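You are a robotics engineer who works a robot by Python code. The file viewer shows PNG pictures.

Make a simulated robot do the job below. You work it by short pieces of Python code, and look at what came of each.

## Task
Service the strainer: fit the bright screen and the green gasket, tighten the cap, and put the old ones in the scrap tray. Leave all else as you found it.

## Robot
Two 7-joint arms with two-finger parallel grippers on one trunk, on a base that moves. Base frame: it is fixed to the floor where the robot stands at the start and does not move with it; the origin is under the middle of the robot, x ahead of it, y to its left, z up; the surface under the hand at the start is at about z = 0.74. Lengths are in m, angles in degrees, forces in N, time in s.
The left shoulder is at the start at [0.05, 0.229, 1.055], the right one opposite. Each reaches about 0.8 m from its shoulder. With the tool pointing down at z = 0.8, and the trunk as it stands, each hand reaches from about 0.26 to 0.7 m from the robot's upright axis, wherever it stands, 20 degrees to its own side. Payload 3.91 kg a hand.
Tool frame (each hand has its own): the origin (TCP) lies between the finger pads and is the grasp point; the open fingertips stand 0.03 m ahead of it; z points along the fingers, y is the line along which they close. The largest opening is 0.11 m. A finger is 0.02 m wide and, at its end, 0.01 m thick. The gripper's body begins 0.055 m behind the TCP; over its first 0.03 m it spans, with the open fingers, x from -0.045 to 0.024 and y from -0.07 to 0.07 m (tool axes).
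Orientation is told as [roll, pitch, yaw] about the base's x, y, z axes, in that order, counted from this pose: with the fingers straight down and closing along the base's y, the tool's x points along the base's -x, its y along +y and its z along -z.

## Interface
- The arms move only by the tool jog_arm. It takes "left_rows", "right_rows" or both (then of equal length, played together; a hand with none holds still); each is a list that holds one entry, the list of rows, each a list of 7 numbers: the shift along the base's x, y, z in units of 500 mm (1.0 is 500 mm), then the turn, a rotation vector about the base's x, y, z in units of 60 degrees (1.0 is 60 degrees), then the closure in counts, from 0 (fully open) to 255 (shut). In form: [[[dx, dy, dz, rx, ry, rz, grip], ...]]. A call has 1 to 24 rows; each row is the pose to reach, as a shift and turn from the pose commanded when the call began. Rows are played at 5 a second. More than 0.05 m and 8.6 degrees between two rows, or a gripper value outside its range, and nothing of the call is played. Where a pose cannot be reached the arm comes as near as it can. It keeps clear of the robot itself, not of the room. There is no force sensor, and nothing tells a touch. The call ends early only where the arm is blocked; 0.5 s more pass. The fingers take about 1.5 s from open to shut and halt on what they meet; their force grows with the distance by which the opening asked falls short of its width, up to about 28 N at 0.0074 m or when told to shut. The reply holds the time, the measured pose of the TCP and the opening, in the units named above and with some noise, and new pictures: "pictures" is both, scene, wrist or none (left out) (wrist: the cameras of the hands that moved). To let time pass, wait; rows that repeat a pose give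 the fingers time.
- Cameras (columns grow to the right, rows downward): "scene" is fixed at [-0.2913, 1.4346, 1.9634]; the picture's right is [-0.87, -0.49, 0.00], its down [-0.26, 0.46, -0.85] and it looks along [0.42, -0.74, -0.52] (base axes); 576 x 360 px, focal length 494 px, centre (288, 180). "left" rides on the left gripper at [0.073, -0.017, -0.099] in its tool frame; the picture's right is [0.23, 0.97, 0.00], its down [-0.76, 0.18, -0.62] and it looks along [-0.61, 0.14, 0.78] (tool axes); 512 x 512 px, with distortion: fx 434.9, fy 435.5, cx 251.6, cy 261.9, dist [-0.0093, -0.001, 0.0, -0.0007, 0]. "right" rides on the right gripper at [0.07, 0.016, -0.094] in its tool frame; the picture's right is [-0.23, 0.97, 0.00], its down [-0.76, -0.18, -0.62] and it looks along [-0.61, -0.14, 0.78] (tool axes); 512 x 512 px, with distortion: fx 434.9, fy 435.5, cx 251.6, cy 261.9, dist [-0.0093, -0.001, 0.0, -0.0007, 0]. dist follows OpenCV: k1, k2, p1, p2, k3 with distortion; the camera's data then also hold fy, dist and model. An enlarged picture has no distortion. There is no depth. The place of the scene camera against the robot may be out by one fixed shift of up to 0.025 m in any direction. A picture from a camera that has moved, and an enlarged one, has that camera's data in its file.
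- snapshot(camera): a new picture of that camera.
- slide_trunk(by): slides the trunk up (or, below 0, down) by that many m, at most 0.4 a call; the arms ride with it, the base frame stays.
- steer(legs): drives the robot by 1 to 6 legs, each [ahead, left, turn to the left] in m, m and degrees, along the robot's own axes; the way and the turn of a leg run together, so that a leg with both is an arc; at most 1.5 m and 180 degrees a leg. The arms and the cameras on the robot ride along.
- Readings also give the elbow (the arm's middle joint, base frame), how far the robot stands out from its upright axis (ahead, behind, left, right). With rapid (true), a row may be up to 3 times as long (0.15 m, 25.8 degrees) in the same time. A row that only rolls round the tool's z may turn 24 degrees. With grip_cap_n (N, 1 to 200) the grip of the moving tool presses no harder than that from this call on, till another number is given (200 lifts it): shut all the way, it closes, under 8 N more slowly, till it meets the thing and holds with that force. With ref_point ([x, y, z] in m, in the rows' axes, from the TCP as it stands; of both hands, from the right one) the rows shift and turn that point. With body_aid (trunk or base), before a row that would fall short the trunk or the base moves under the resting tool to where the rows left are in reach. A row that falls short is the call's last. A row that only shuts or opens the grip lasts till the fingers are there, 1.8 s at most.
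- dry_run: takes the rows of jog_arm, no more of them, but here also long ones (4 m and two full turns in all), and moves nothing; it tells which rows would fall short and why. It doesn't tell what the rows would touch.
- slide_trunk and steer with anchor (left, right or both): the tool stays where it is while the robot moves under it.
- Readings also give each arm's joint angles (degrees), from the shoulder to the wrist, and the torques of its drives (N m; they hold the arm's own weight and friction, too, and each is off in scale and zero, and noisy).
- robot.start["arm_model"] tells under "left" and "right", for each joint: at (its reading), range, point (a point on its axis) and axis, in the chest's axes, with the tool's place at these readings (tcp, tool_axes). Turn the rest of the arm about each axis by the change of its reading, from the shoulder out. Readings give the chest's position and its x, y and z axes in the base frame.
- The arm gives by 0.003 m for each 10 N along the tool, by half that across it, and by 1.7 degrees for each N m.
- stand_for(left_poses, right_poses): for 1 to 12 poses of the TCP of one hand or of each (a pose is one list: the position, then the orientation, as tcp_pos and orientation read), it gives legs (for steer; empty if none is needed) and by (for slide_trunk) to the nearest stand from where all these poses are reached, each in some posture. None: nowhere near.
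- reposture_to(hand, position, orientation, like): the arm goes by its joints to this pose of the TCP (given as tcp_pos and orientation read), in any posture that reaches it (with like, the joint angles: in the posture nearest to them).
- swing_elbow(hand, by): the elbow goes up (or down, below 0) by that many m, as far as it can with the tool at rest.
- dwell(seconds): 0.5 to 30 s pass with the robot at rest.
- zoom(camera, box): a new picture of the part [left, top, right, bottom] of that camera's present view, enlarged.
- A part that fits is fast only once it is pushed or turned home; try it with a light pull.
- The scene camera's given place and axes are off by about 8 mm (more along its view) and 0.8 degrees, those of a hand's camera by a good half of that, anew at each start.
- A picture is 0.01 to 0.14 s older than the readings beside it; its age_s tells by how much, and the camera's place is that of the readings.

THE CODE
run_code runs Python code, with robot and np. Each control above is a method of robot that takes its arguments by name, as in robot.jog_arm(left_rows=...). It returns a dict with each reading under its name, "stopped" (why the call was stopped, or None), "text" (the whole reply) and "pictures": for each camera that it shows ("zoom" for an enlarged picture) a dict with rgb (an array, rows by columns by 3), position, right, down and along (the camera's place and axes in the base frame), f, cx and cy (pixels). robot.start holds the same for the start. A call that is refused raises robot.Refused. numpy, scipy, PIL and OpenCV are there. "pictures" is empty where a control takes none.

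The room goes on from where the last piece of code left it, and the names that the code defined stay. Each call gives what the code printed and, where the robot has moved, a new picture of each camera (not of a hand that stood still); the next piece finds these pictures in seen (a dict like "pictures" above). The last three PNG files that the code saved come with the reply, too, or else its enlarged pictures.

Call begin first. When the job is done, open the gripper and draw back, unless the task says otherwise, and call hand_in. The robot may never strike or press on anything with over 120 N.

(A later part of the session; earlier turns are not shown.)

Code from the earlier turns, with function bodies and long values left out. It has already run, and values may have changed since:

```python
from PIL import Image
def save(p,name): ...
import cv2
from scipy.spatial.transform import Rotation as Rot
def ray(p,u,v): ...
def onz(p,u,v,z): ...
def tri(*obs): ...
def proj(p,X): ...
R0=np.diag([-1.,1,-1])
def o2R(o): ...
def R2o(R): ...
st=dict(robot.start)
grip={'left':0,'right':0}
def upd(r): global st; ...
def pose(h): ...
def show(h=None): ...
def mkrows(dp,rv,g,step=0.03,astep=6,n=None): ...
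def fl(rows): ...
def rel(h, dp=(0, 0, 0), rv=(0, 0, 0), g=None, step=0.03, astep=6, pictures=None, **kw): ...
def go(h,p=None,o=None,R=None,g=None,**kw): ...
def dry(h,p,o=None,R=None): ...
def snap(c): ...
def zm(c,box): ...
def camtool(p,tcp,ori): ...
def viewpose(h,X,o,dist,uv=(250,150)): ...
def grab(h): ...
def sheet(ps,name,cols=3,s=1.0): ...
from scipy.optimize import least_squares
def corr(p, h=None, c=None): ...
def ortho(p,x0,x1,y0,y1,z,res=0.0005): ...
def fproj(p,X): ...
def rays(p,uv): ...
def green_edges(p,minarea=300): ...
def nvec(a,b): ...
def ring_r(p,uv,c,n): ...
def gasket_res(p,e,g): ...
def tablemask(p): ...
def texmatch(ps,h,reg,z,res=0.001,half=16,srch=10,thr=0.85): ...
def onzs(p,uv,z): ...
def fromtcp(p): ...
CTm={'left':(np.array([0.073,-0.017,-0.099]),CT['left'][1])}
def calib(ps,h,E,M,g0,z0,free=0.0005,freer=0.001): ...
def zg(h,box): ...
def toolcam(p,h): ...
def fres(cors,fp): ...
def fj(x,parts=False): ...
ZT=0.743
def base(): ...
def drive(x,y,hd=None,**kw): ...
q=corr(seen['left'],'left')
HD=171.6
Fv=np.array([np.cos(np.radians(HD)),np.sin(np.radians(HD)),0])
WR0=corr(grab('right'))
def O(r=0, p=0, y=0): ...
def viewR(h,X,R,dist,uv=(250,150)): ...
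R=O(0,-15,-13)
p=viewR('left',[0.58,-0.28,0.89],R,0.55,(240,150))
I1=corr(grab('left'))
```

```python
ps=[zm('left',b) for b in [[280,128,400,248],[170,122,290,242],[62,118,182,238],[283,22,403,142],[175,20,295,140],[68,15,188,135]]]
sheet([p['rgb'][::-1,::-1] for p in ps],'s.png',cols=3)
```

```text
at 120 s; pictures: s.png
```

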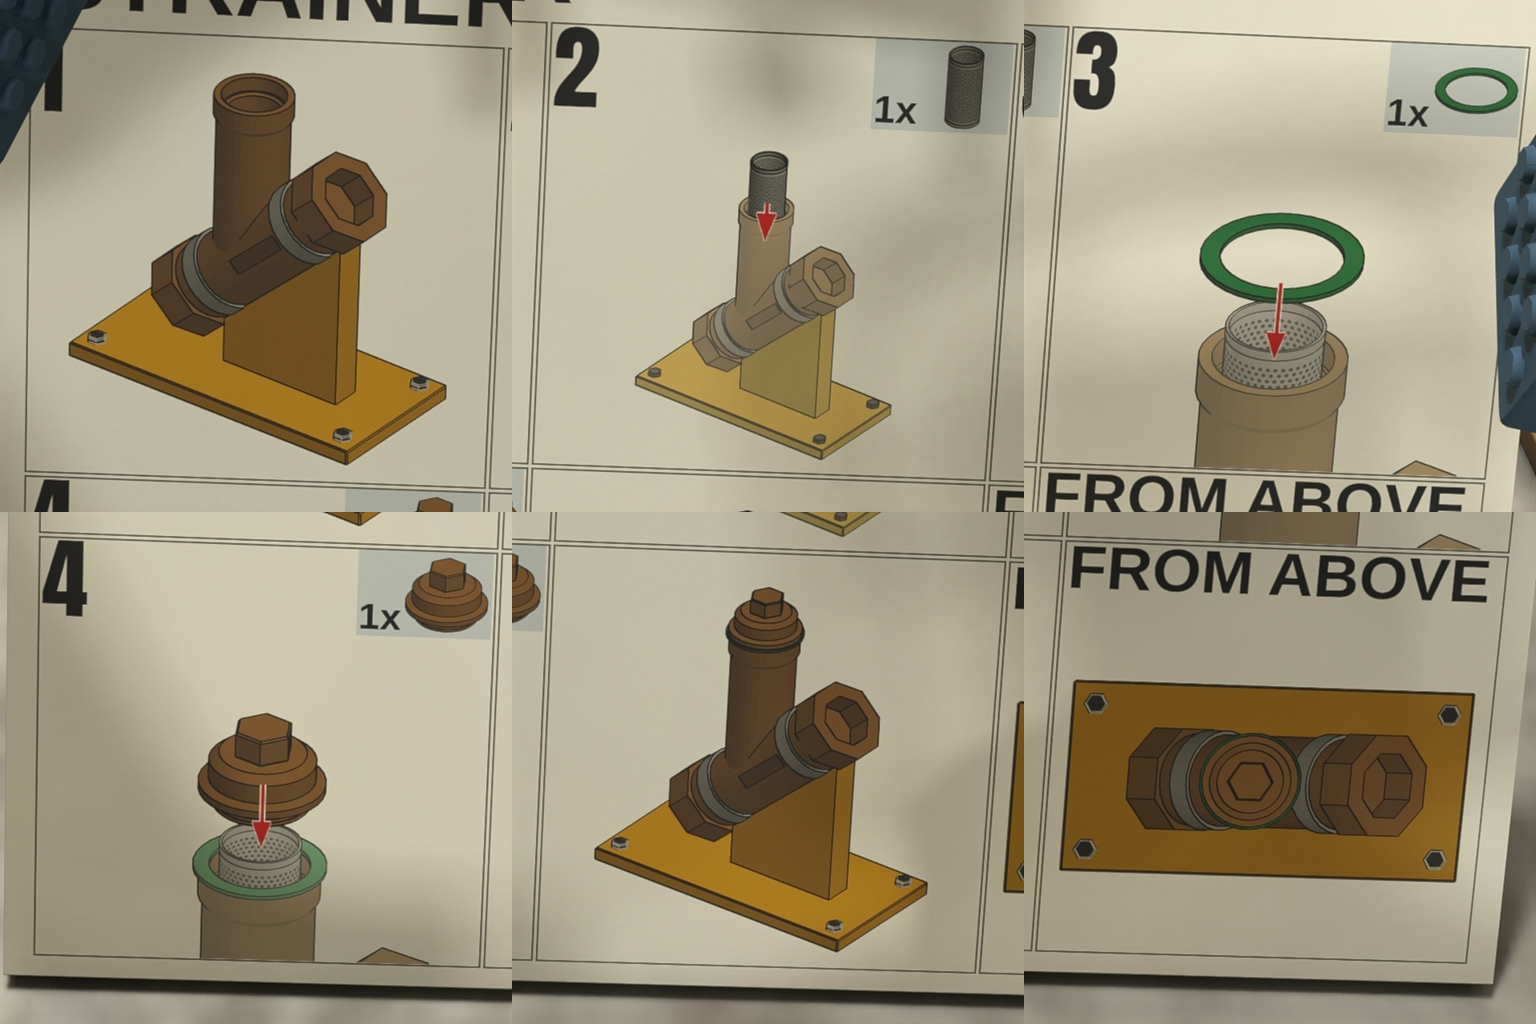

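```python
CAP=np.array([0.84,-0.265,1.015])
def zat(h,X,half=0.04,p=None):
    # zoom around a world point
    q=corr(grab(h)) if p is None else p
    uv=fproj(q,np.array(X))[0]; d=(np.array(X)-q['position'])@q['along']; s=max(43,half/d*q['f'])
    s=min(s,255); u=np.clip(uv[0],s,512-s); v=np.clip(uv[1],s,512-s)
    return corr(zg(h,[u-s,v-s,u+s,v+s]))
CV=[]
for ang,d in [((0,0,0),0.22),((0,-30,0),0.24),((0,0,-55),0.22),((0,25,-10),0.22)]:
    R=O(*ang); p=viewR('left',CAP,R,d,(250,150)); t=dry('left',p,R=R); print(p,t[:90])
    if not t.startswith('every'): continue
    go('left',p,R=R); upd(robot.dwell(seconds=0.5)); CV.append(zat('left',CAP-[0,0,0.015],0.045))
sheet(CV,'s.png',cols=2); show('left')
```

```text
[ 0.8537 -0.2648  1.1174] every row is in reach
[ 0.9187 -0.2726  1.1087] every row is in reach
[ 0.8481 -0.2761  1.1174] every row is in reach
[ 0.8113 -0.2531  1.1135] every row is in reach
left [ 0.8123 -0.256   1.1125] [-0.3, 24.3, 160.1] w 0.1097 q [94.1, -20.0, -99.2, 8.1, -71.3, 115.4, -161.6] el [0.988, -0.3921, 1.2684]
at 130 s; pictures: scene, left, s.png
```

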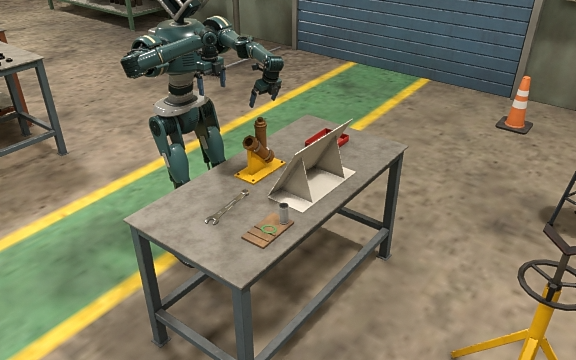

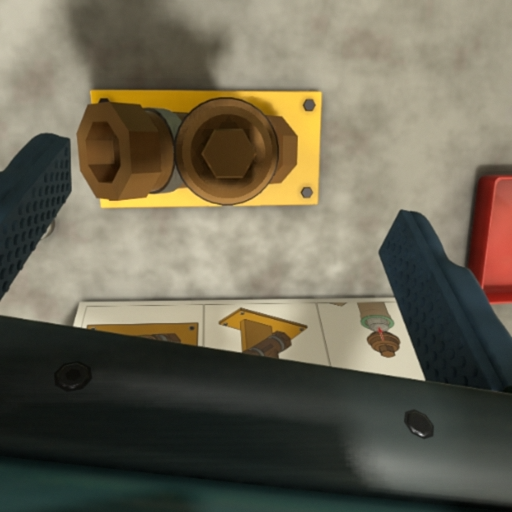

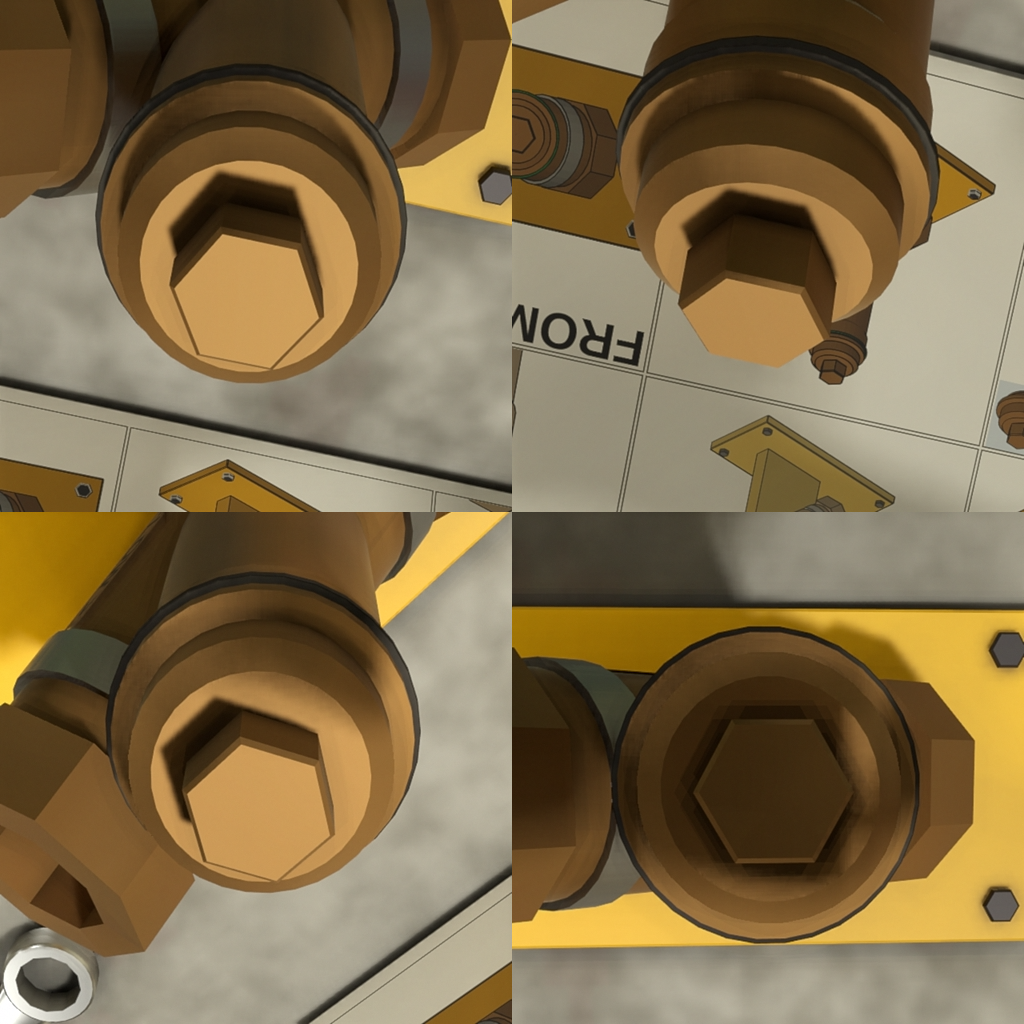

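```python
HP=[[(224,235),(293,245),(319,317),(272,368),(199,354),(174,287)],[(218,278),(290,293),(314,337),(268,367),(194,350),(168,307)],[(241,238),(315,253),(330,323),(277,367),(206,349),(187,280)],[(226,208),(303,208),(340,278),(300,346),(225,346),(188,278)]]
def hexpts(c,R,a,n=6): 
    t=np.radians(a+np.arange(n)*360/n); return np.array(c)+R*np.stack([np.cos(t),np.sin(t),0*t],1)
def hres(x,ps,HP):
    H=hexpts(x[:3],x[3],x[4]); out=[]
    for p,uv in zip(ps,HP):
        pr=fproj(p,H)
        for q in uv: d=pr-q; out+=list(d[np.argmin((d**2).sum(1))])
    return np.array(out)
s=least_squares(hres,[*CAP,0.013,22],args=(CV,HP),x_scale=[.001]*4+[1]); HX=s.x; print(HX,s.fun.std(),s.fun.reshape(4,6,2).mean(1))
for p,uv in zip(CV,HP):
    P=onzs(p,uv,HX[2]); print(P.mean(0),np.linalg.norm(P-P.mean(0),axis=1).mean(),np.degrees(np.angle(np.sum(((P-P.mean(0))@[1,1j,0])**6)))/6%60)
def circ(c,R,n=60): return hexpts(c,R,0,n)
def draw(p,curves,closed=True,sc=1):
    im=np.ascontiguousarray(p['rgb']).astype(np.uint8).copy()
    if sc!=1: im=cv2.resize(im,None,fx=sc,fy=sc,interpolation=cv2.INTER_CUBIC)
    cols=[(255,0,0),(0,255,255),(255,0,255),(0,255,0),(255,255,0),(0,0,255)]
    for i,c in enumerate(curves):
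        uv=(fproj(p,c)+0.5)*sc-0.5
        cv2.polylines(im,[np.round(uv*16).astype(np.int32).reshape(-1,1,2)],closed,cols[i%6],1,cv2.LINE_AA,4)
    return im
def circfit(obs,c0,r0):
    def f(x): return np.concatenate([np.linalg.norm(onzs(p,uv,x[2])[:,:2]-x[:2],axis=1)-x[3] for p,uv in obs])
    s=least_squares(f,[*c0,r0],x_scale=0.001); return s.x,s.fun.std()
print('shoulder top',circfit([(CV[0],[(250,160),(141,270),(358,265),(180,185),(320,187)]),(CV[1],[(250,183),(360,265),(160,235),(320,205)]),(CV[2],[(258,160),(151,262),(371,270),(330,185)])],CAP-[0,0,.015],0.02))
print('gasket bottom',circfit([(CV[0],[(250,64),(96,220),(406,220),(150,102),(350,98)]),(CV[1],[(265,36),(110,115),(410,110)]),(CV[2],[(260,60),(108,215),(420,215)]),(CV[3],[(250,114),(101,270),(408,270),(252,431)])],CAP-[0,0,.035],0.03))
```

```text
[ 0.8371 -0.264   1.0123  0.0127 22.3422] 3.8519822488916104 [[ 1.3416 -0.6177]
 [ 1.5294  1.6398]
 [ 5.0035 -1.0164]
 [-7.2149 -2.3739]]
[ 0.837  -0.2638  1.0123] 0.01262096260481174 23.35705720555286
[ 0.8376 -0.2637  1.0123] 0.012766412821947402 21.934251140264436
[ 0.8377 -0.2633  1.0123] 0.012481355535661653 22.72564441259171
[ 0.8366 -0.2652  1.0123] 0.01284875797890271 21.534102998567676
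shoulder top (array([ 0.8379, -0.2643,  0.9989,  0.0189]), np.float64(0.0006382001803983376))
gasket bottom (array([ 0.8368, -0.2642,  0.977 ,  0.0298]), np.float64(0.0005930709979013173))
at 130 s; pictures: none, as the robot has not moved
```

```python
AX=np.array([0.8372,-0.2640,0.0]); HEXA=22.3
go('left',[0.90,-0.45,1.2],R=O(0,0,0))
r=upd(robot.slide_trunk(by=-0.1)); print(st['chest position'],st['stands out'])
print(onz(WR0,274,140,0.755),onz(WR0,122,192,0.75))
WV=[];WVz=[]
WC=np.array([0.80,0.06,0.75])
for ang,d,uv in [((0,0,13),0.34,(250,100)),((0,20,13),0.32,(250,130)),((0,-20,13),0.34,(250,100))]:
    R=O(*ang); p=viewR('right',WC,R,d,uv); t=dry('right',p,R=R); print(p,t[:90])
```

```text
[1.3376, -0.3381, 1.1529] [0.471, 0.295, 0.494, 0.506]
[ 0.7915 -0.0525  0.755 ] [0.7947 0.1831 0.75  ]
[0.833  0.0557 0.9787] every row is in reach
[0.7734 0.048  0.9559] right hand would fall short: row 6, 7 (row 6: joint 7 at its end (1 is at the shoulder); s
[0.909  0.0618 0.9537] every row is in reach
at 134 s; pictures: scene, right, left
```

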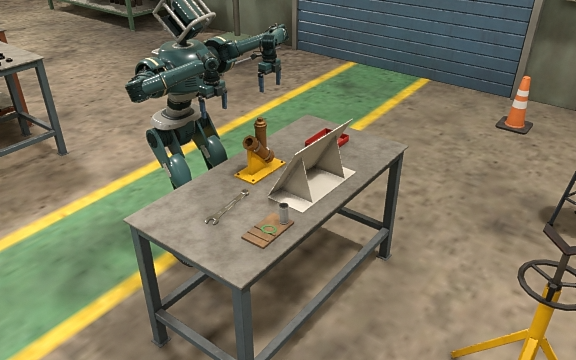

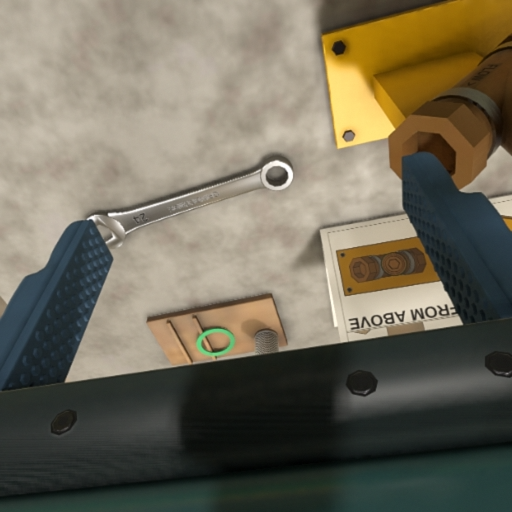

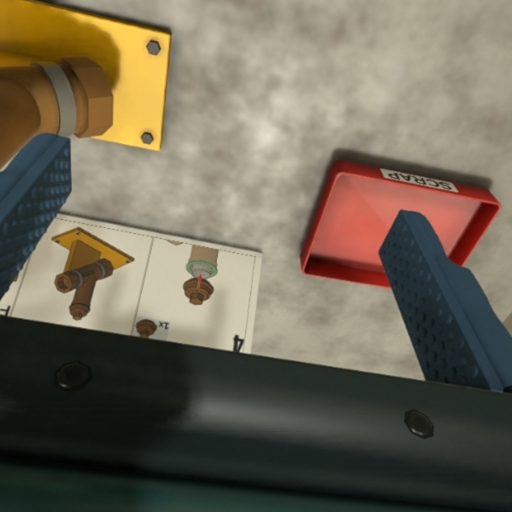

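```python
RING=np.array([0.7915,-0.0525,0.755]); OPEN=np.array([0.7947,0.183,0.75])
for ang,d,uv in [((0,0,10),0.33,(250,100)),((0,-35,10),0.33,(250,100)),((0,10,-75),0.3,(250,130))]:
    R=O(*ang); p=viewR('right',WC,R,d,uv); t=dry('right',p,R=R); print(p,t[:90])
    if not t.startswith('every'): continue
    if not WV: go('right',[0.92,0.05,1.1])
    go('right',p,R=R); upd(robot.dwell(seconds=0.5)); q=corr(grab('right')); WV.append(q)
    WVz.append([zat('right',RING,0.03,q),zat('right',OPEN,0.04,q)])
sheet([x for q,z in zip(WV,WVz) for x in [q]+z],'s.png',cols=3); show('right')
```

```text
[0.8297 0.0546 0.9692] every row is in reach
[0.95   0.0579 0.9126] every row is in reach
[0.7925 0.0543 0.938 ] every row is in reach
right [0.7901 0.0552 0.9391] [0.4, 10.3, 96.9] w 0.1099 q [86.2, 36.6, -86.5, 51.1, -82.9, 88.8, -90.8] el [1.0882, 0.1016, 1.1324]
at 144 s; pictures: scene, right, s.png
```

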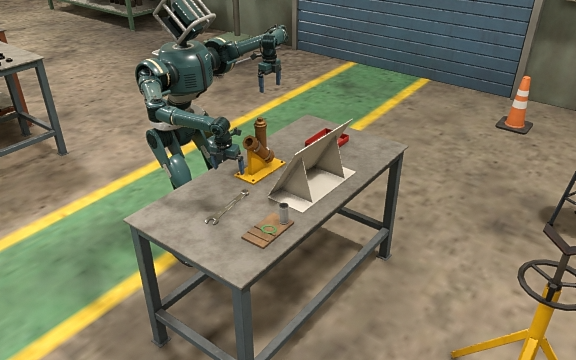

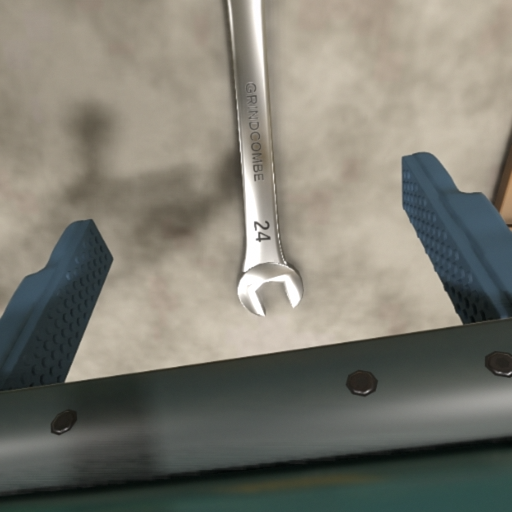

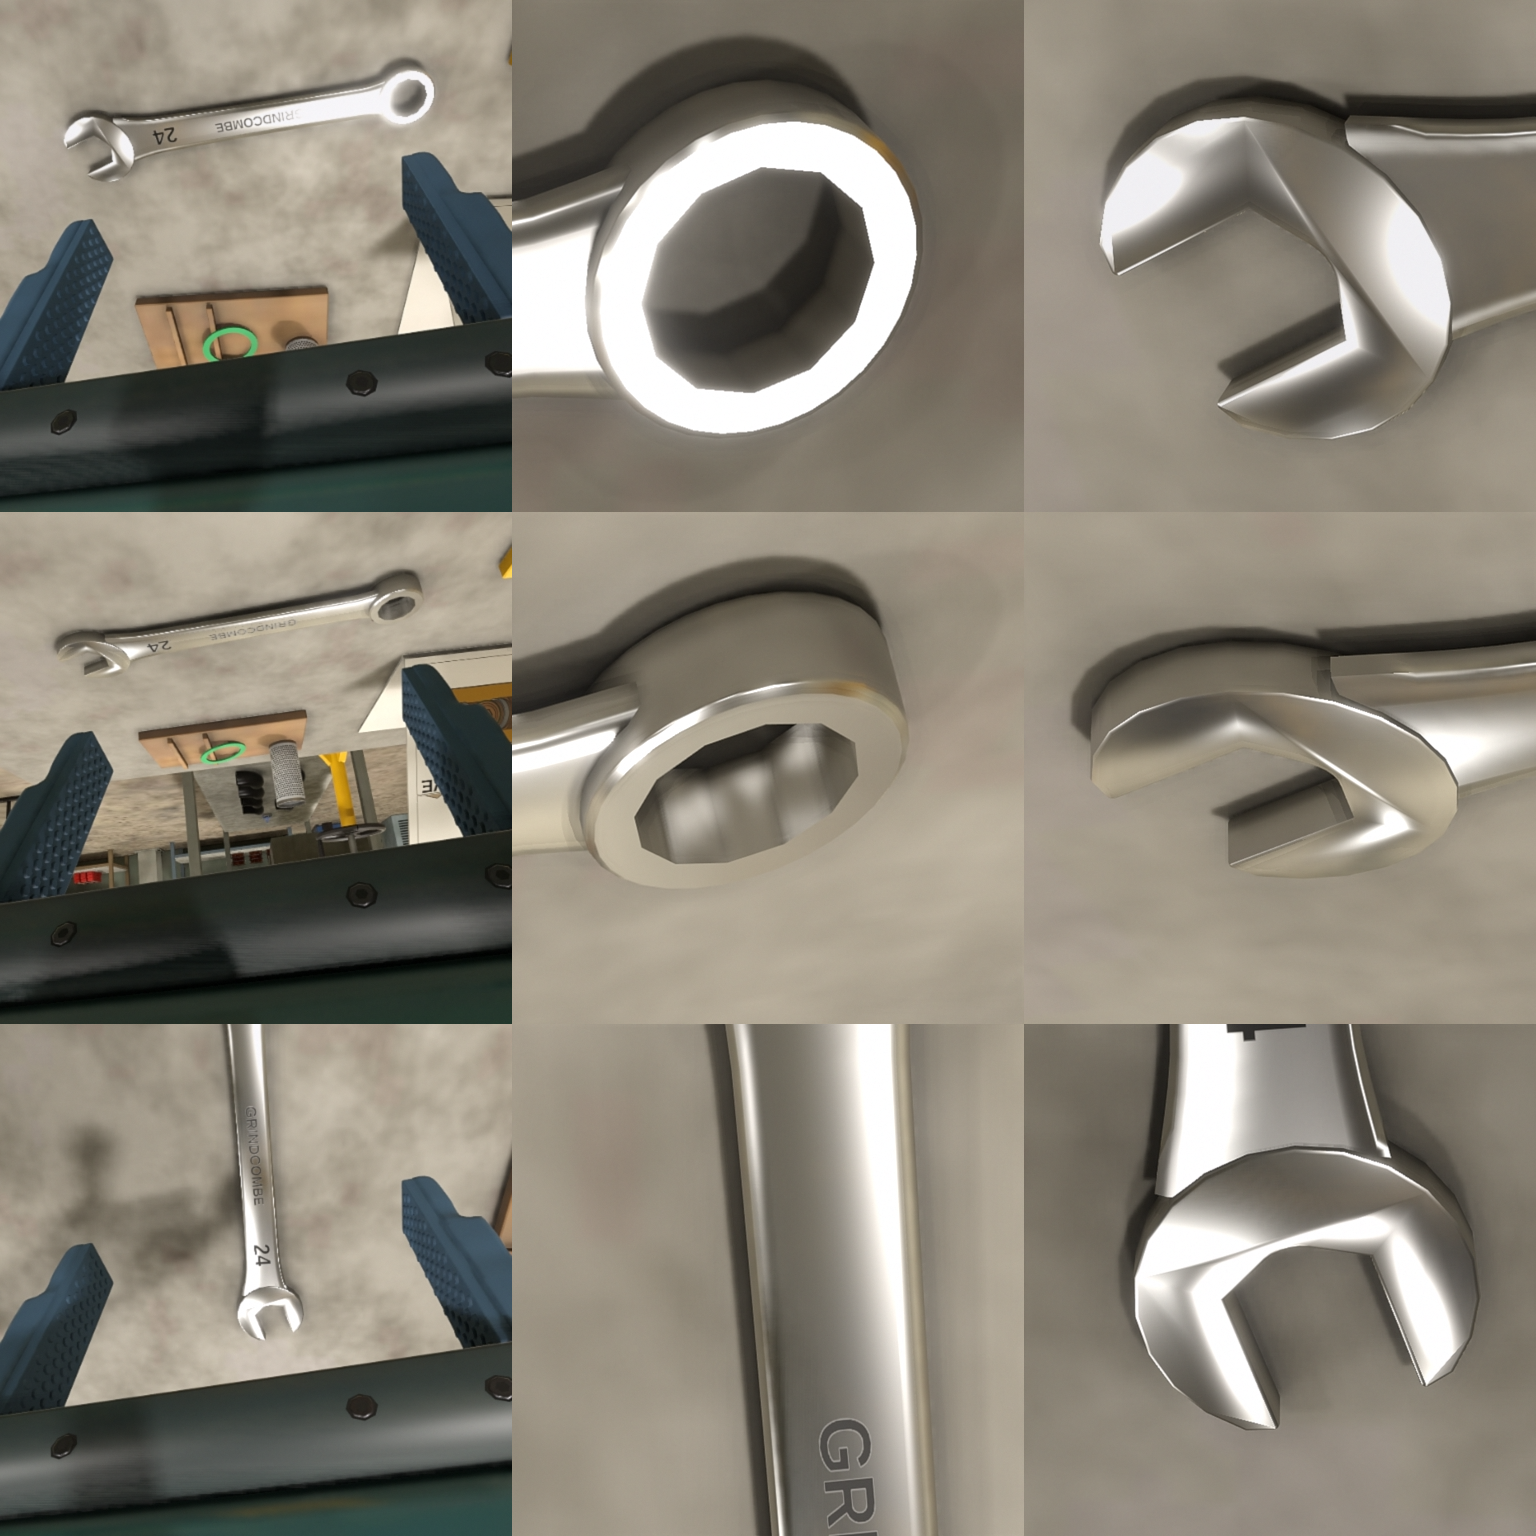

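```python
RP=[np.array([(762,167),(822,172),(864,208),(875,262),(857,320),(813,369),(753,393),(696,388),(654,356),(643,303),(659,245),(702,195)])-[512,0],
np.array([(765,724),(824,724),(856,743),(858,775),(832,812),(782,845),(724,864),(668,862),(637,845),(635,816),(659,779),(706,746)])-[512,512]]
Pr=np.array([tri((WVz[0][0],*a),(WVz[1][0],*b))[0] for a,b in zip(*RP)]); print(Pr)
c=Pr.mean(0); print(c)
for k in (0,1):
    P=onzs(WVz[k][0],RP[k],c[2]); d=P-P.mean(0); print(P.mean(0),np.linalg.norm(d,axis=1).mean(),np.degrees(np.arctan2(d[:,1],d[:,0])).round(0))
OP=[np.array([(1117,275),(1218,406),(1247,210),(1345,341)])-[1024,0],np.array([(1108,798),(1230,866),(1238,747),(1353,818)])-[1024,512],np.array([(1277,1428),(1424,1385),(1223,1299),(1372,1256)])-[1024,1024]]
Po=[]
for i in range(4):
    X_,e=tri(*[(WVz[k][1],*OP[k][i]) for k in range(3)]); Po.append(X_); print(X_,e)
Po=np.array(Po)
for k in range(3):
    P=onzs(WVz[k][1],OP[k],Po[:,2].mean()); print(np.linalg.norm(P[0]-P[1]),np.linalg.norm(P[2]-P[3]),np.linalg.norm(P[0]-P[2]),np.degrees(np.arctan2(*(P[0]+P[1]-P[2]-P[3])[[1,0]])))
print('jaw bottom',tri((WVz[0][1],1228-1024,378),(WVz[1][1],1228-1024,821-512)))
print('text',tri((WV[0],163,136),(WV[1],160,646-512),(WV[2],262,231)))
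```

```text
[[ 0.8028 -0.0505  0.7563]
 [ 0.801  -0.0575  0.7567]
 [ 0.7958 -0.0624  0.7565]
 [ 0.789  -0.0641  0.7564]
 [ 0.7823 -0.0622  0.7565]
 [ 0.7771 -0.0571  0.7564]
 [ 0.7755 -0.0499  0.7565]
 [ 0.7771 -0.043   0.7557]
 [ 0.7822 -0.0381  0.7556]
 [ 0.7892 -0.0368  0.7561]
 [ 0.7959 -0.0388  0.7561]
 [ 0.8009 -0.0437  0.7564]]
[ 0.7891 -0.0503  0.7563]
[ 0.7891 -0.0509  0.7563] 0.013727243541207896 [  -0.  -31.  -61.  -90. -120. -150.  179.  148.  118.   89.   60.   30.]
[ 0.7891 -0.0498  0.7563] 0.013678879356449763 [  -1.  -34.  -63.  -91. -120. -151.  178.  144.  115.   88.   59.   29.]
[0.7979 0.2099 0.7509] [0.0006, 0.0004, 0.0003]
[0.7737 0.2033 0.7512] [0.0003, 0.0001, 0.0002]
[0.8041 0.1849 0.7511] [0.0004, 0.0004, 0.0001]
[0.7805 0.1784 0.7513] [0.0003, 0.0001, 0.0003]
0.025042582400673245 0.024326987001579876 0.025319165995762814 104.71162824464086
0.025391924145250083 0.024819833648960603 0.025566229471849347 104.19411153233122
0.02497789104413413 0.02450596099919147 0.02600827856952697 104.48231265286694
jaw bottom (array([0.7747, 0.2032, 0.7432]), [0.0001, 0.0001])
text (array([0.7934, 0.1309, 0.7512]), [0.0007, 0.0009, 0.0002])
at 144 s; pictures: none, as the robot has not moved
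```

```python
e=onzs(WVz[2][0],[(219,0),(393,0),(263,511),(428,511)],0.749); print(e,np.linalg.norm(e[0]-e[1]),(e[0]+e[1])/2,(e[2]+e[3])/2)
e=onzs(WVz[2][1],[(1168-1024,60),(1364-1024,40)],0.750); print(e.mean(0))
WRING0=np.array([0.7891,-0.0503]); WJ0=Po.copy()
go('right',[0.79,0.06,0.97],o=[0,0,89.5])
r=rel('right',rv=[0,0,-180],astep=15); show('right')
print(dry('right',[0.79,0.05,0.775],o=[0,0,-90.5]))
```

```text
[[ 0.8007 -0.0227  0.749 ]
 [ 0.7787 -0.0204  0.749 ]
 [ 0.8025  0.0394  0.749 ]
 [ 0.7793  0.0417  0.749 ]] 0.022125499031168394 [ 0.7897 -0.0215  0.749 ] [0.7909 0.0405 0.749 ]
[0.7941 0.1467 0.75  ]
right [0.7916 0.0613 0.9713] [-0.2, -0.4, -91.0] w 0.1099 q [91.1, 37.1, -89.9, 57.2, -89.4, 90.9, 102.9] el [1.0878, 0.1029, 1.1515]
every row is in reach
at 148 s; pictures: scene, right
```

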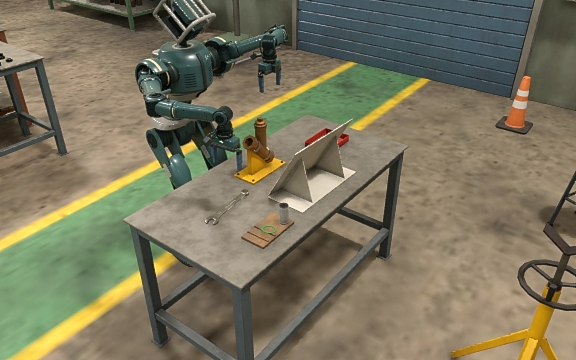

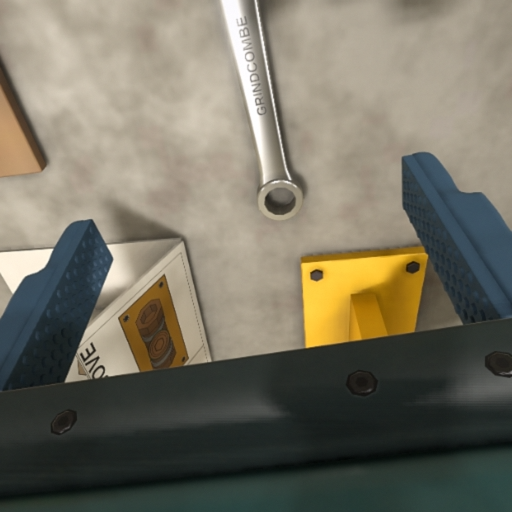

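```python
WG=np.array([0.7914,0.05,0.774]); WYAW=-91.4
go('right',WG+[0,0,0.03],o=[0,0,WYAW],g=130); upd(robot.dwell(seconds=0.5)); show('right')
q=corr(grab('right'))
line=np.array([[0.7891,-0.0503,0.750],[0.7941,0.147,0.750]])
Image.fromarray(draw(q,[np.linspace(line[0],line[1],30)[:20]],closed=False,sc=2)).save('s.png')
```

```text
right [0.7908 0.0469 0.802 ] [0.0, 0.2, -91.0] w 0.0538 q [74.8, 30.9, -92.3, 48.5, -93.4, 73.9, 101.0] el [1.0788, 0.075, 1.0781]
at 150 s; pictures: scene, right, s.png
```

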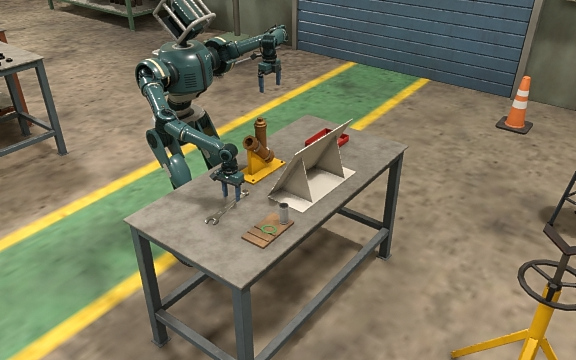

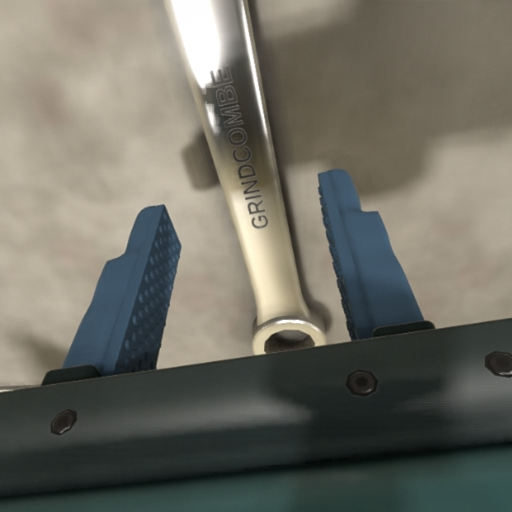

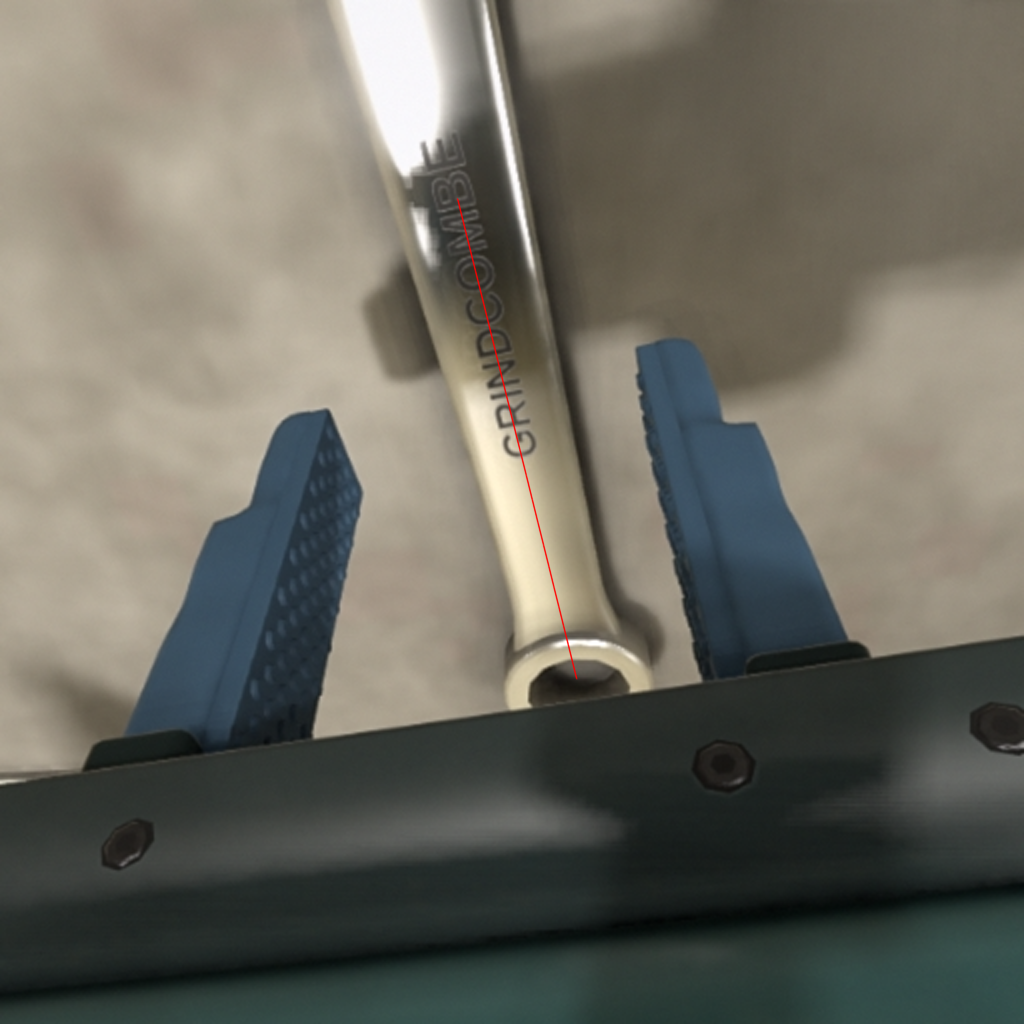

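```python
def tcp_from_cam(p):
    h=p['hand']; t,C=CTm[h]; Cw=np.stack([p['right'],p['down'],p['along']],1); R=Cw@C.T
    return np.array(p['position'])-R@t,R
def best(h):
    # average of the reading and of the pose implied by the camera
    p=grab(h); a,Ra=tcp_from_cam(p); b,Rb=pose(h)
    return (a+b)/2,Rot.from_matrix([Ra,Rb]).mean().as_matrix()
p,R=best('right'); print(p,R2o(R))
d=WG+[0,0,0.002]-p
rel('right',d,rv=[0,0,-0.3],step=0.01); print(best('right')[0],st['right_joint torques'])
for i in range(2):
    rel('right',[0,0,-0.0015]); print(best('right')[0],st['right_joint torques'])
```

```text
[0.7907 0.0467 0.8029] [  0.0129   0.183  -91.0196]
[0.7921 0.0526 0.7762] [18.55, 0.94, 4.1, 0.28, -0.06, -0.1, 0.04]
[0.792  0.0526 0.7749] [17.79, 0.38, 3.79, -0.01, -0.03, -0.1, 0.03]
[0.7905 0.0506 0.7732] [17.68, 0.65, 3.98, -0.11, 0.0, -0.09, 0.0]
at 152 s; pictures: scene, right
```

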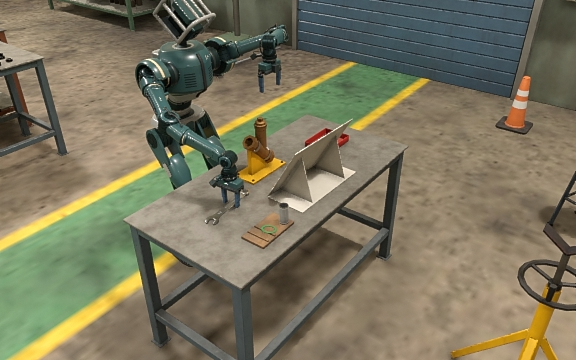

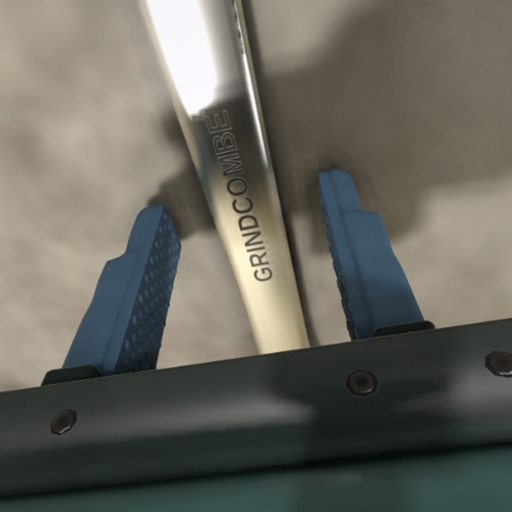

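```python
za=zg('right',[120,160,220,260])
rel('right',[0,0,-0.001]); print(best('right')[0],st['right_joint torques'])
zb=zg('right',[120,160,220,260])
sheet([za,zb],'s.png',cols=2)
```

```text
[0.792  0.0519 0.7733] [17.65, 1.0, 3.89, 0.09, -0.08, -0.1, 0.07]
at 152 s; pictures: scene, s.png
```

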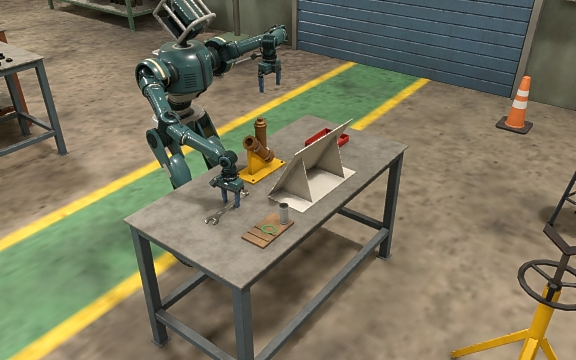

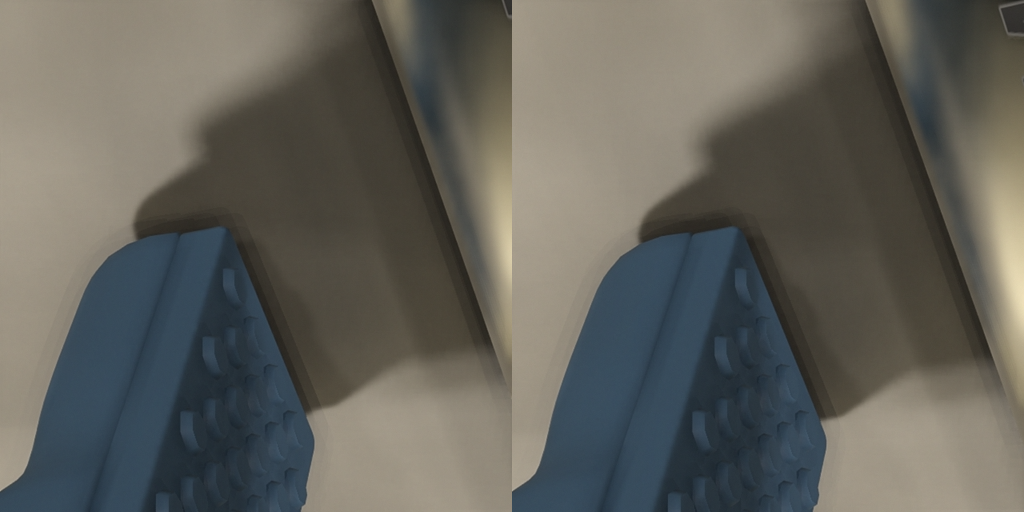

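```python
rel('right',[0,0,-0.0015]); print(best('right')[0],st['right_tcp_pos'],st['right_joint torques'])
zc=zg('right',[120,160,220,260])
sheet([zb,zc],'s.png',cols=2)
```

```text
[0.7907 0.052  0.7714] [0.7904, 0.052, 0.7705] [17.46, 1.11, 3.62, 0.16, -0.04, -0.13, -0.01]
at 153 s; pictures: scene, s.png
```

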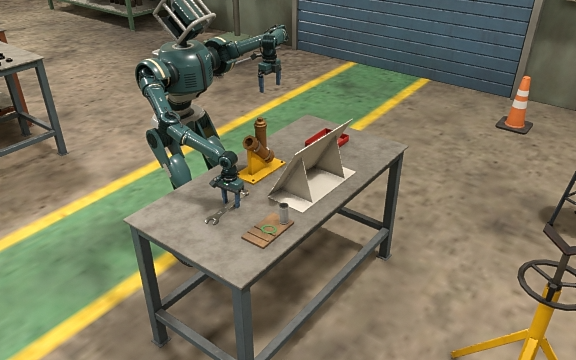

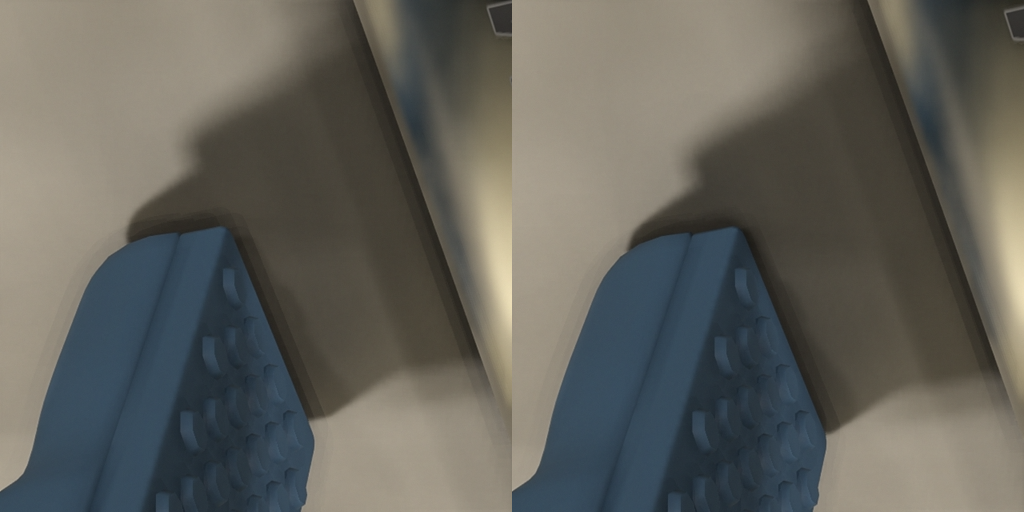

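```python
def setgrip(h,g,n=2,**kw):
    grip[h]=g
    return upd(robot.jog_arm(**{h+'_rows':fl([[0,0,0,0,0,0,g]]*n)},**kw))
setgrip('right',255,3); show('right')
WGP=best('right'); print(WGP[0],R2o(WGP[1]))
wa=grab('right')
rel('right',[0,0,0.04],step=0.01); upd(robot.dwell(seconds=1)); show('right')
wb=grab('right'); sheet([wa,wb],'s.png',cols=2)
```

```text
right [0.7905 0.0521 0.7703] [0.0, 0.2, -91.4] w 0.0243 q [71.7, 28.5, -92.2, 42.6, -93.3, 70.8, 98.2] el [1.0737, 0.0642, 1.0618]
[0.7908 0.0521 0.7712] [  0.0465   0.1567 -91.4027]
right [0.7905 0.053  0.8103] [0.0, 0.0, -91.5] w 0.0243 q [75.5, 32.0, -91.8, 49.1, -93.3, 74.8, 101.0] el [1.0809, 0.0808, 1.081]
at 156 s; pictures: scene, right, s.png
```

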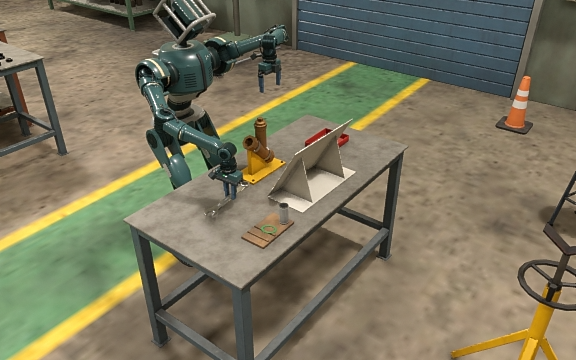

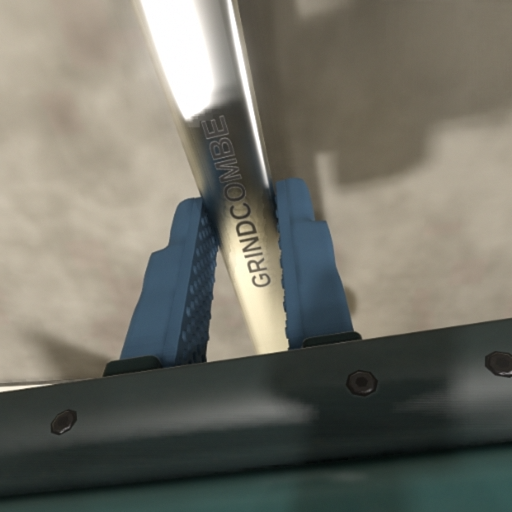

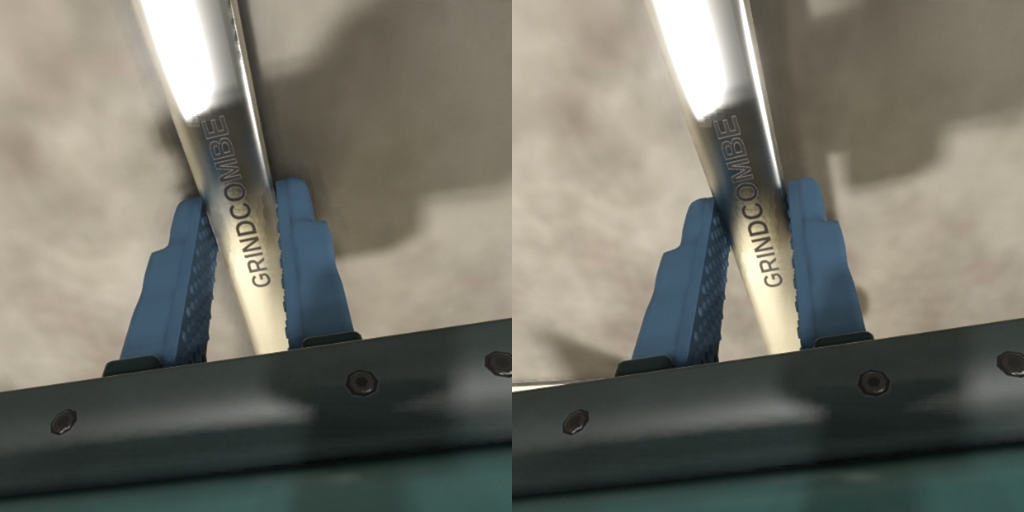

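```python
gp,gR=WGP
JT=(WJ0-gp)@gR   # jaw top corners in the tool frame: tips 0,1; inner 2,3
print(JT)
def jawframe(J):
    d=(J[0]+J[1]-J[2]-J[3])/2; d/=np.linalg.norm(d); return (J[2]+J[3])/2,d
rel('right',[0,0,0.18]); upd(robot.slide_trunk(by=0.1))
go('right',[0.86,0.0,1.09])
def wpose(jdir,back,z,JT=None,seat=0.009):
    # tool pose so that the jaw points along jdir (deg), hex centre 'back' m ahead of its seated place, jaw top at z
    JT=globals()['JT'] if JT is None else JT
    m,d=jawframe(JT); dw=R0@d; a0=np.degrees(np.arctan2(dw[1],dw[0]))
    R=o2R([0,0,jdir-a0]); u=np.array([np.cos(np.radians(jdir)),np.sin(np.radians(jdir)),0])
    return AX+[0,0,z]-u*(back+seat)-R@m,R
p,R=wpose(262.3,0.045,1.009); print(p,R2o(R))
rel('right',rv=[0,0,157.8],astep=8); show('right')
for jd in [262.3,292.3,322.3]:
    p_,R_=wpose(jd,0,1.009); print(p_,dry('right',p_,R=R_))
go('right',p+[0,0,0.03],R=R); show('right')
for ang in [(0,0,-40),(0,0,-60),(0,-10,-30)]:
    R_=O(*ang); p_=viewR('left',CAP,R_,0.25,(250,60)); print(p_,dry('left',p_,R=R_)[:100])
```

```text
[[ 0.1579  0.0032  0.0207]
 [ 0.1507 -0.0208  0.0204]
 [ 0.133   0.01    0.0205]
 [ 0.126  -0.0135  0.0203]]
[ 0.8949 -0.0912  1.0294] [ 0.      0.     66.3236]
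right [0.8601 0.0002 1.0913] [0.2, 0.2, 66.5] w 0.0243 q [90.8, 46.8, -86.1, 86.5, -89.8, 94.3, -35.0] el [1.1264, 0.1365, 1.2565]
[ 0.8888 -0.1358  1.0294] every row is in reach
[ 0.8178 -0.1271  1.0294] every row is in reach
[ 0.752  -0.1552  1.0294] every row is in reach
right [ 0.896  -0.0912  1.0615] [-0.1, 0.3, 66.2] w 0.0243 q [87.2, 42.1, -86.9, 99.7, -91.7, 91.4, -17.0] el [1.1084, 0.1207, 1.2418]
[ 0.8255 -0.2558  1.1596] every row is in reach
[ 0.8295 -0.2514  1.1596] left hand would fall short: row 8 (row 8: joint 7 at its end (1 is at the shoulder); short by 0.014 
[ 0.844  -0.2742  1.1602] every row is in reach
at 167 s; pictures: scene, right, left
```

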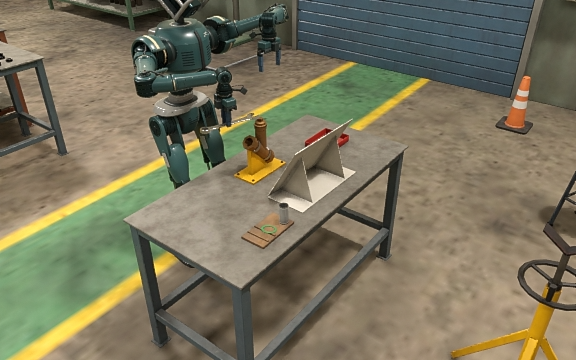

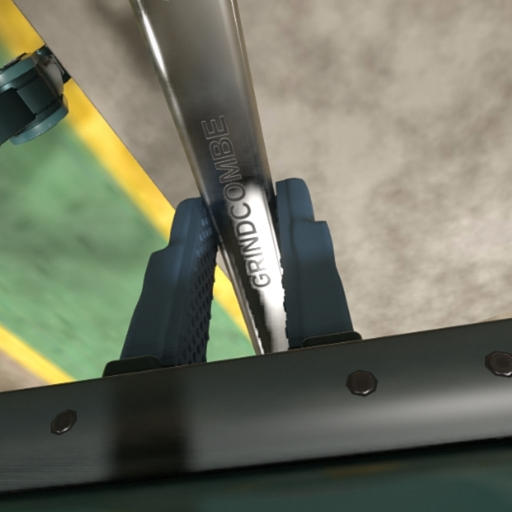

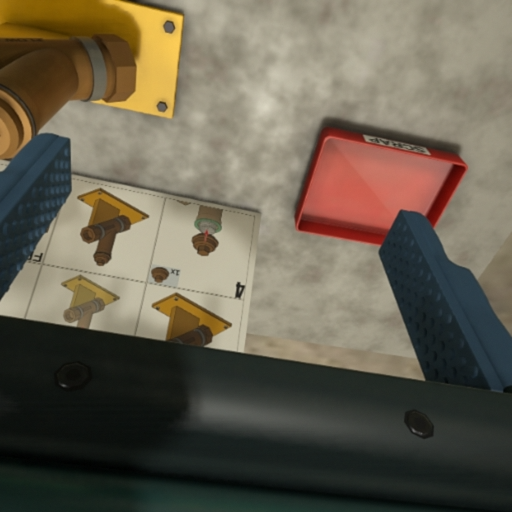

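```python
RL1=O(0,-25,-50); PL1=viewR('left',CAP+[0,0.015,0],RL1,0.29,(250,150)); print(PL1,dry('left',PL1,R=RL1)[:100])
go('left',PL1,R=RL1); show('left')
def jawworld(h='right'):
    p,R=best(h); return JT@R.T+p
def look(h='left',X=None,half=0.06,name='s.png',extra=()):
    X=CAP+[0,0.015,0] if X is None else X
    z=zat(h,X,half); J=jawworld()
    return z,J
z,J=look(half=0.07)
Image.fromarray(draw(z,[J[[0,2,3,1]],hexpts(HX[:3],HX[3],HEXA)],sc=2)).save('s.png')
```

```text
[ 0.9037 -0.3374  1.1481] every row is in reach
left [ 0.9043 -0.3355  1.1478] [0.3, -24.7, 121.3] w 0.1097 q [101.8, 39.7, -90.3, 117.8, -91.0, 70.5, -149.9] el [0.9813, -0.7012, 1.3053]
at 169 s; pictures: scene, left, s.png
```

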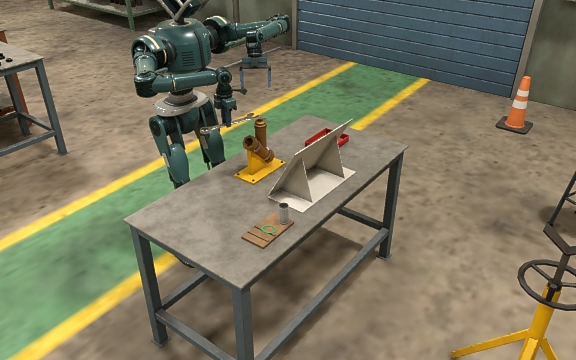

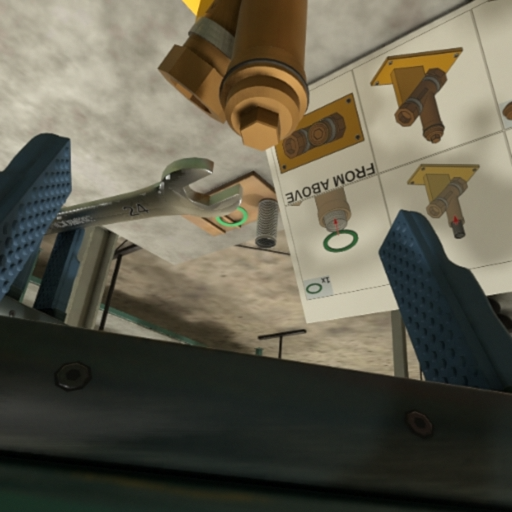

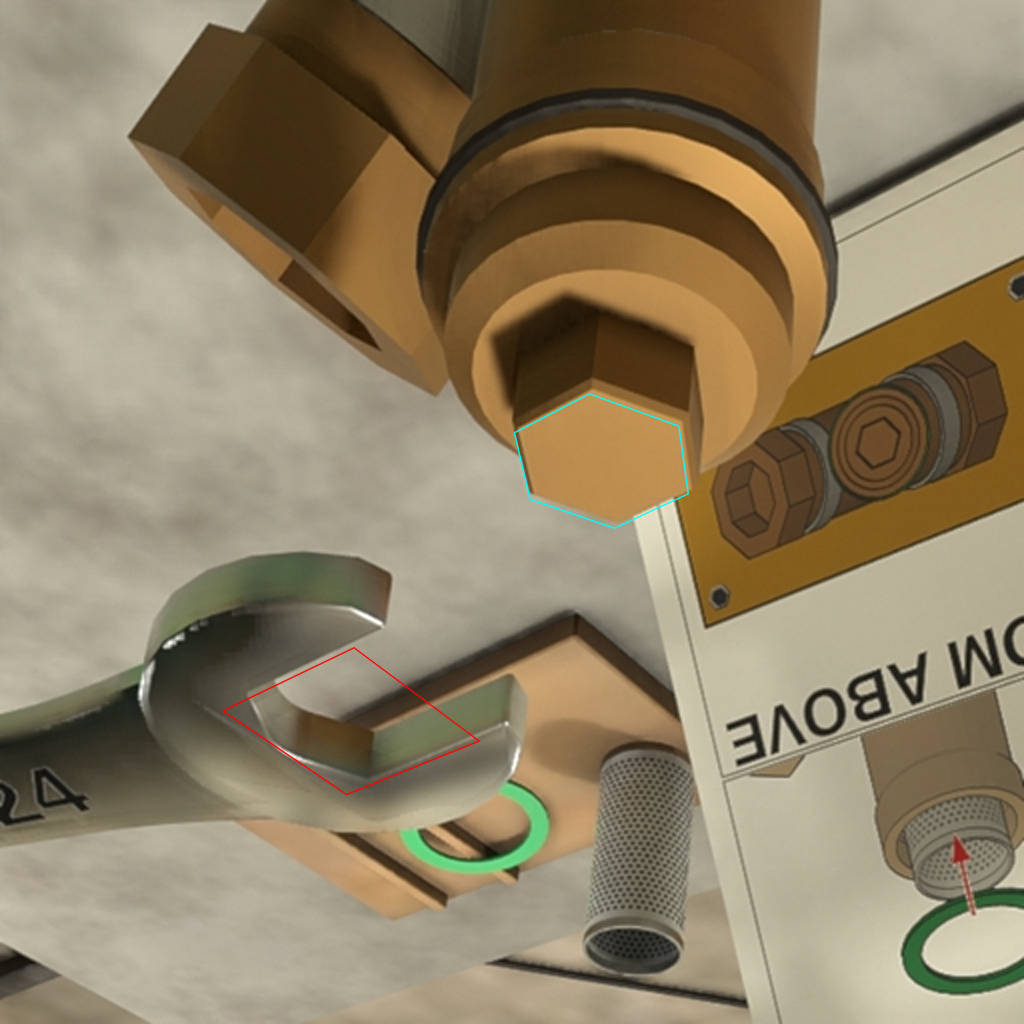

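```python
JV=[(z,np.array([(384,626),(510,724),(254,695),(372,777)])/2-0.25)]; Jp=J.copy(); RP1=best('right')
print(J, onzs(z,JV[0][1],J[:,2].mean()))
RL2=O(-28,0,-10); PL2=viewR('left',CAP+[0,0.015,0.01],RL2,0.29,(230,130)); print(PL2,dry('left',PL2,R=RL2)[:100])
go('left',PL2,R=RL2); show('left')
z2,J=look(half=0.06,X=CAP+[0,0.02,0.015])
Image.fromarray(draw(z2,[J[[0,2,3,1]],hexpts(HX[:3],HX[3],HEXA)],sc=2)).save('s.png')
```

```text
[[ 0.8291 -0.2344  1.0399]
 [ 0.854  -0.2375  1.0402]
 [ 0.8329 -0.209   1.04  ]
 [ 0.8572 -0.212   1.0403]] [[ 0.8541 -0.244   1.0401]
 [ 0.8291 -0.241   1.0401]
 [ 0.8563 -0.2182  1.0401]
 [ 0.8333 -0.2156  1.0401]]
[ 0.8443 -0.342   1.1727] every row is in reach
left [ 0.8443 -0.3429  1.1724] [-28.1, -0.1, 161.9] w 0.1097 q [99.1, 35.7, -87.0, 88.9, -62.7, 78.6, -136.3] el [0.9726, -0.683, 1.2935]
at 171 s; pictures: scene, left, s.png
```

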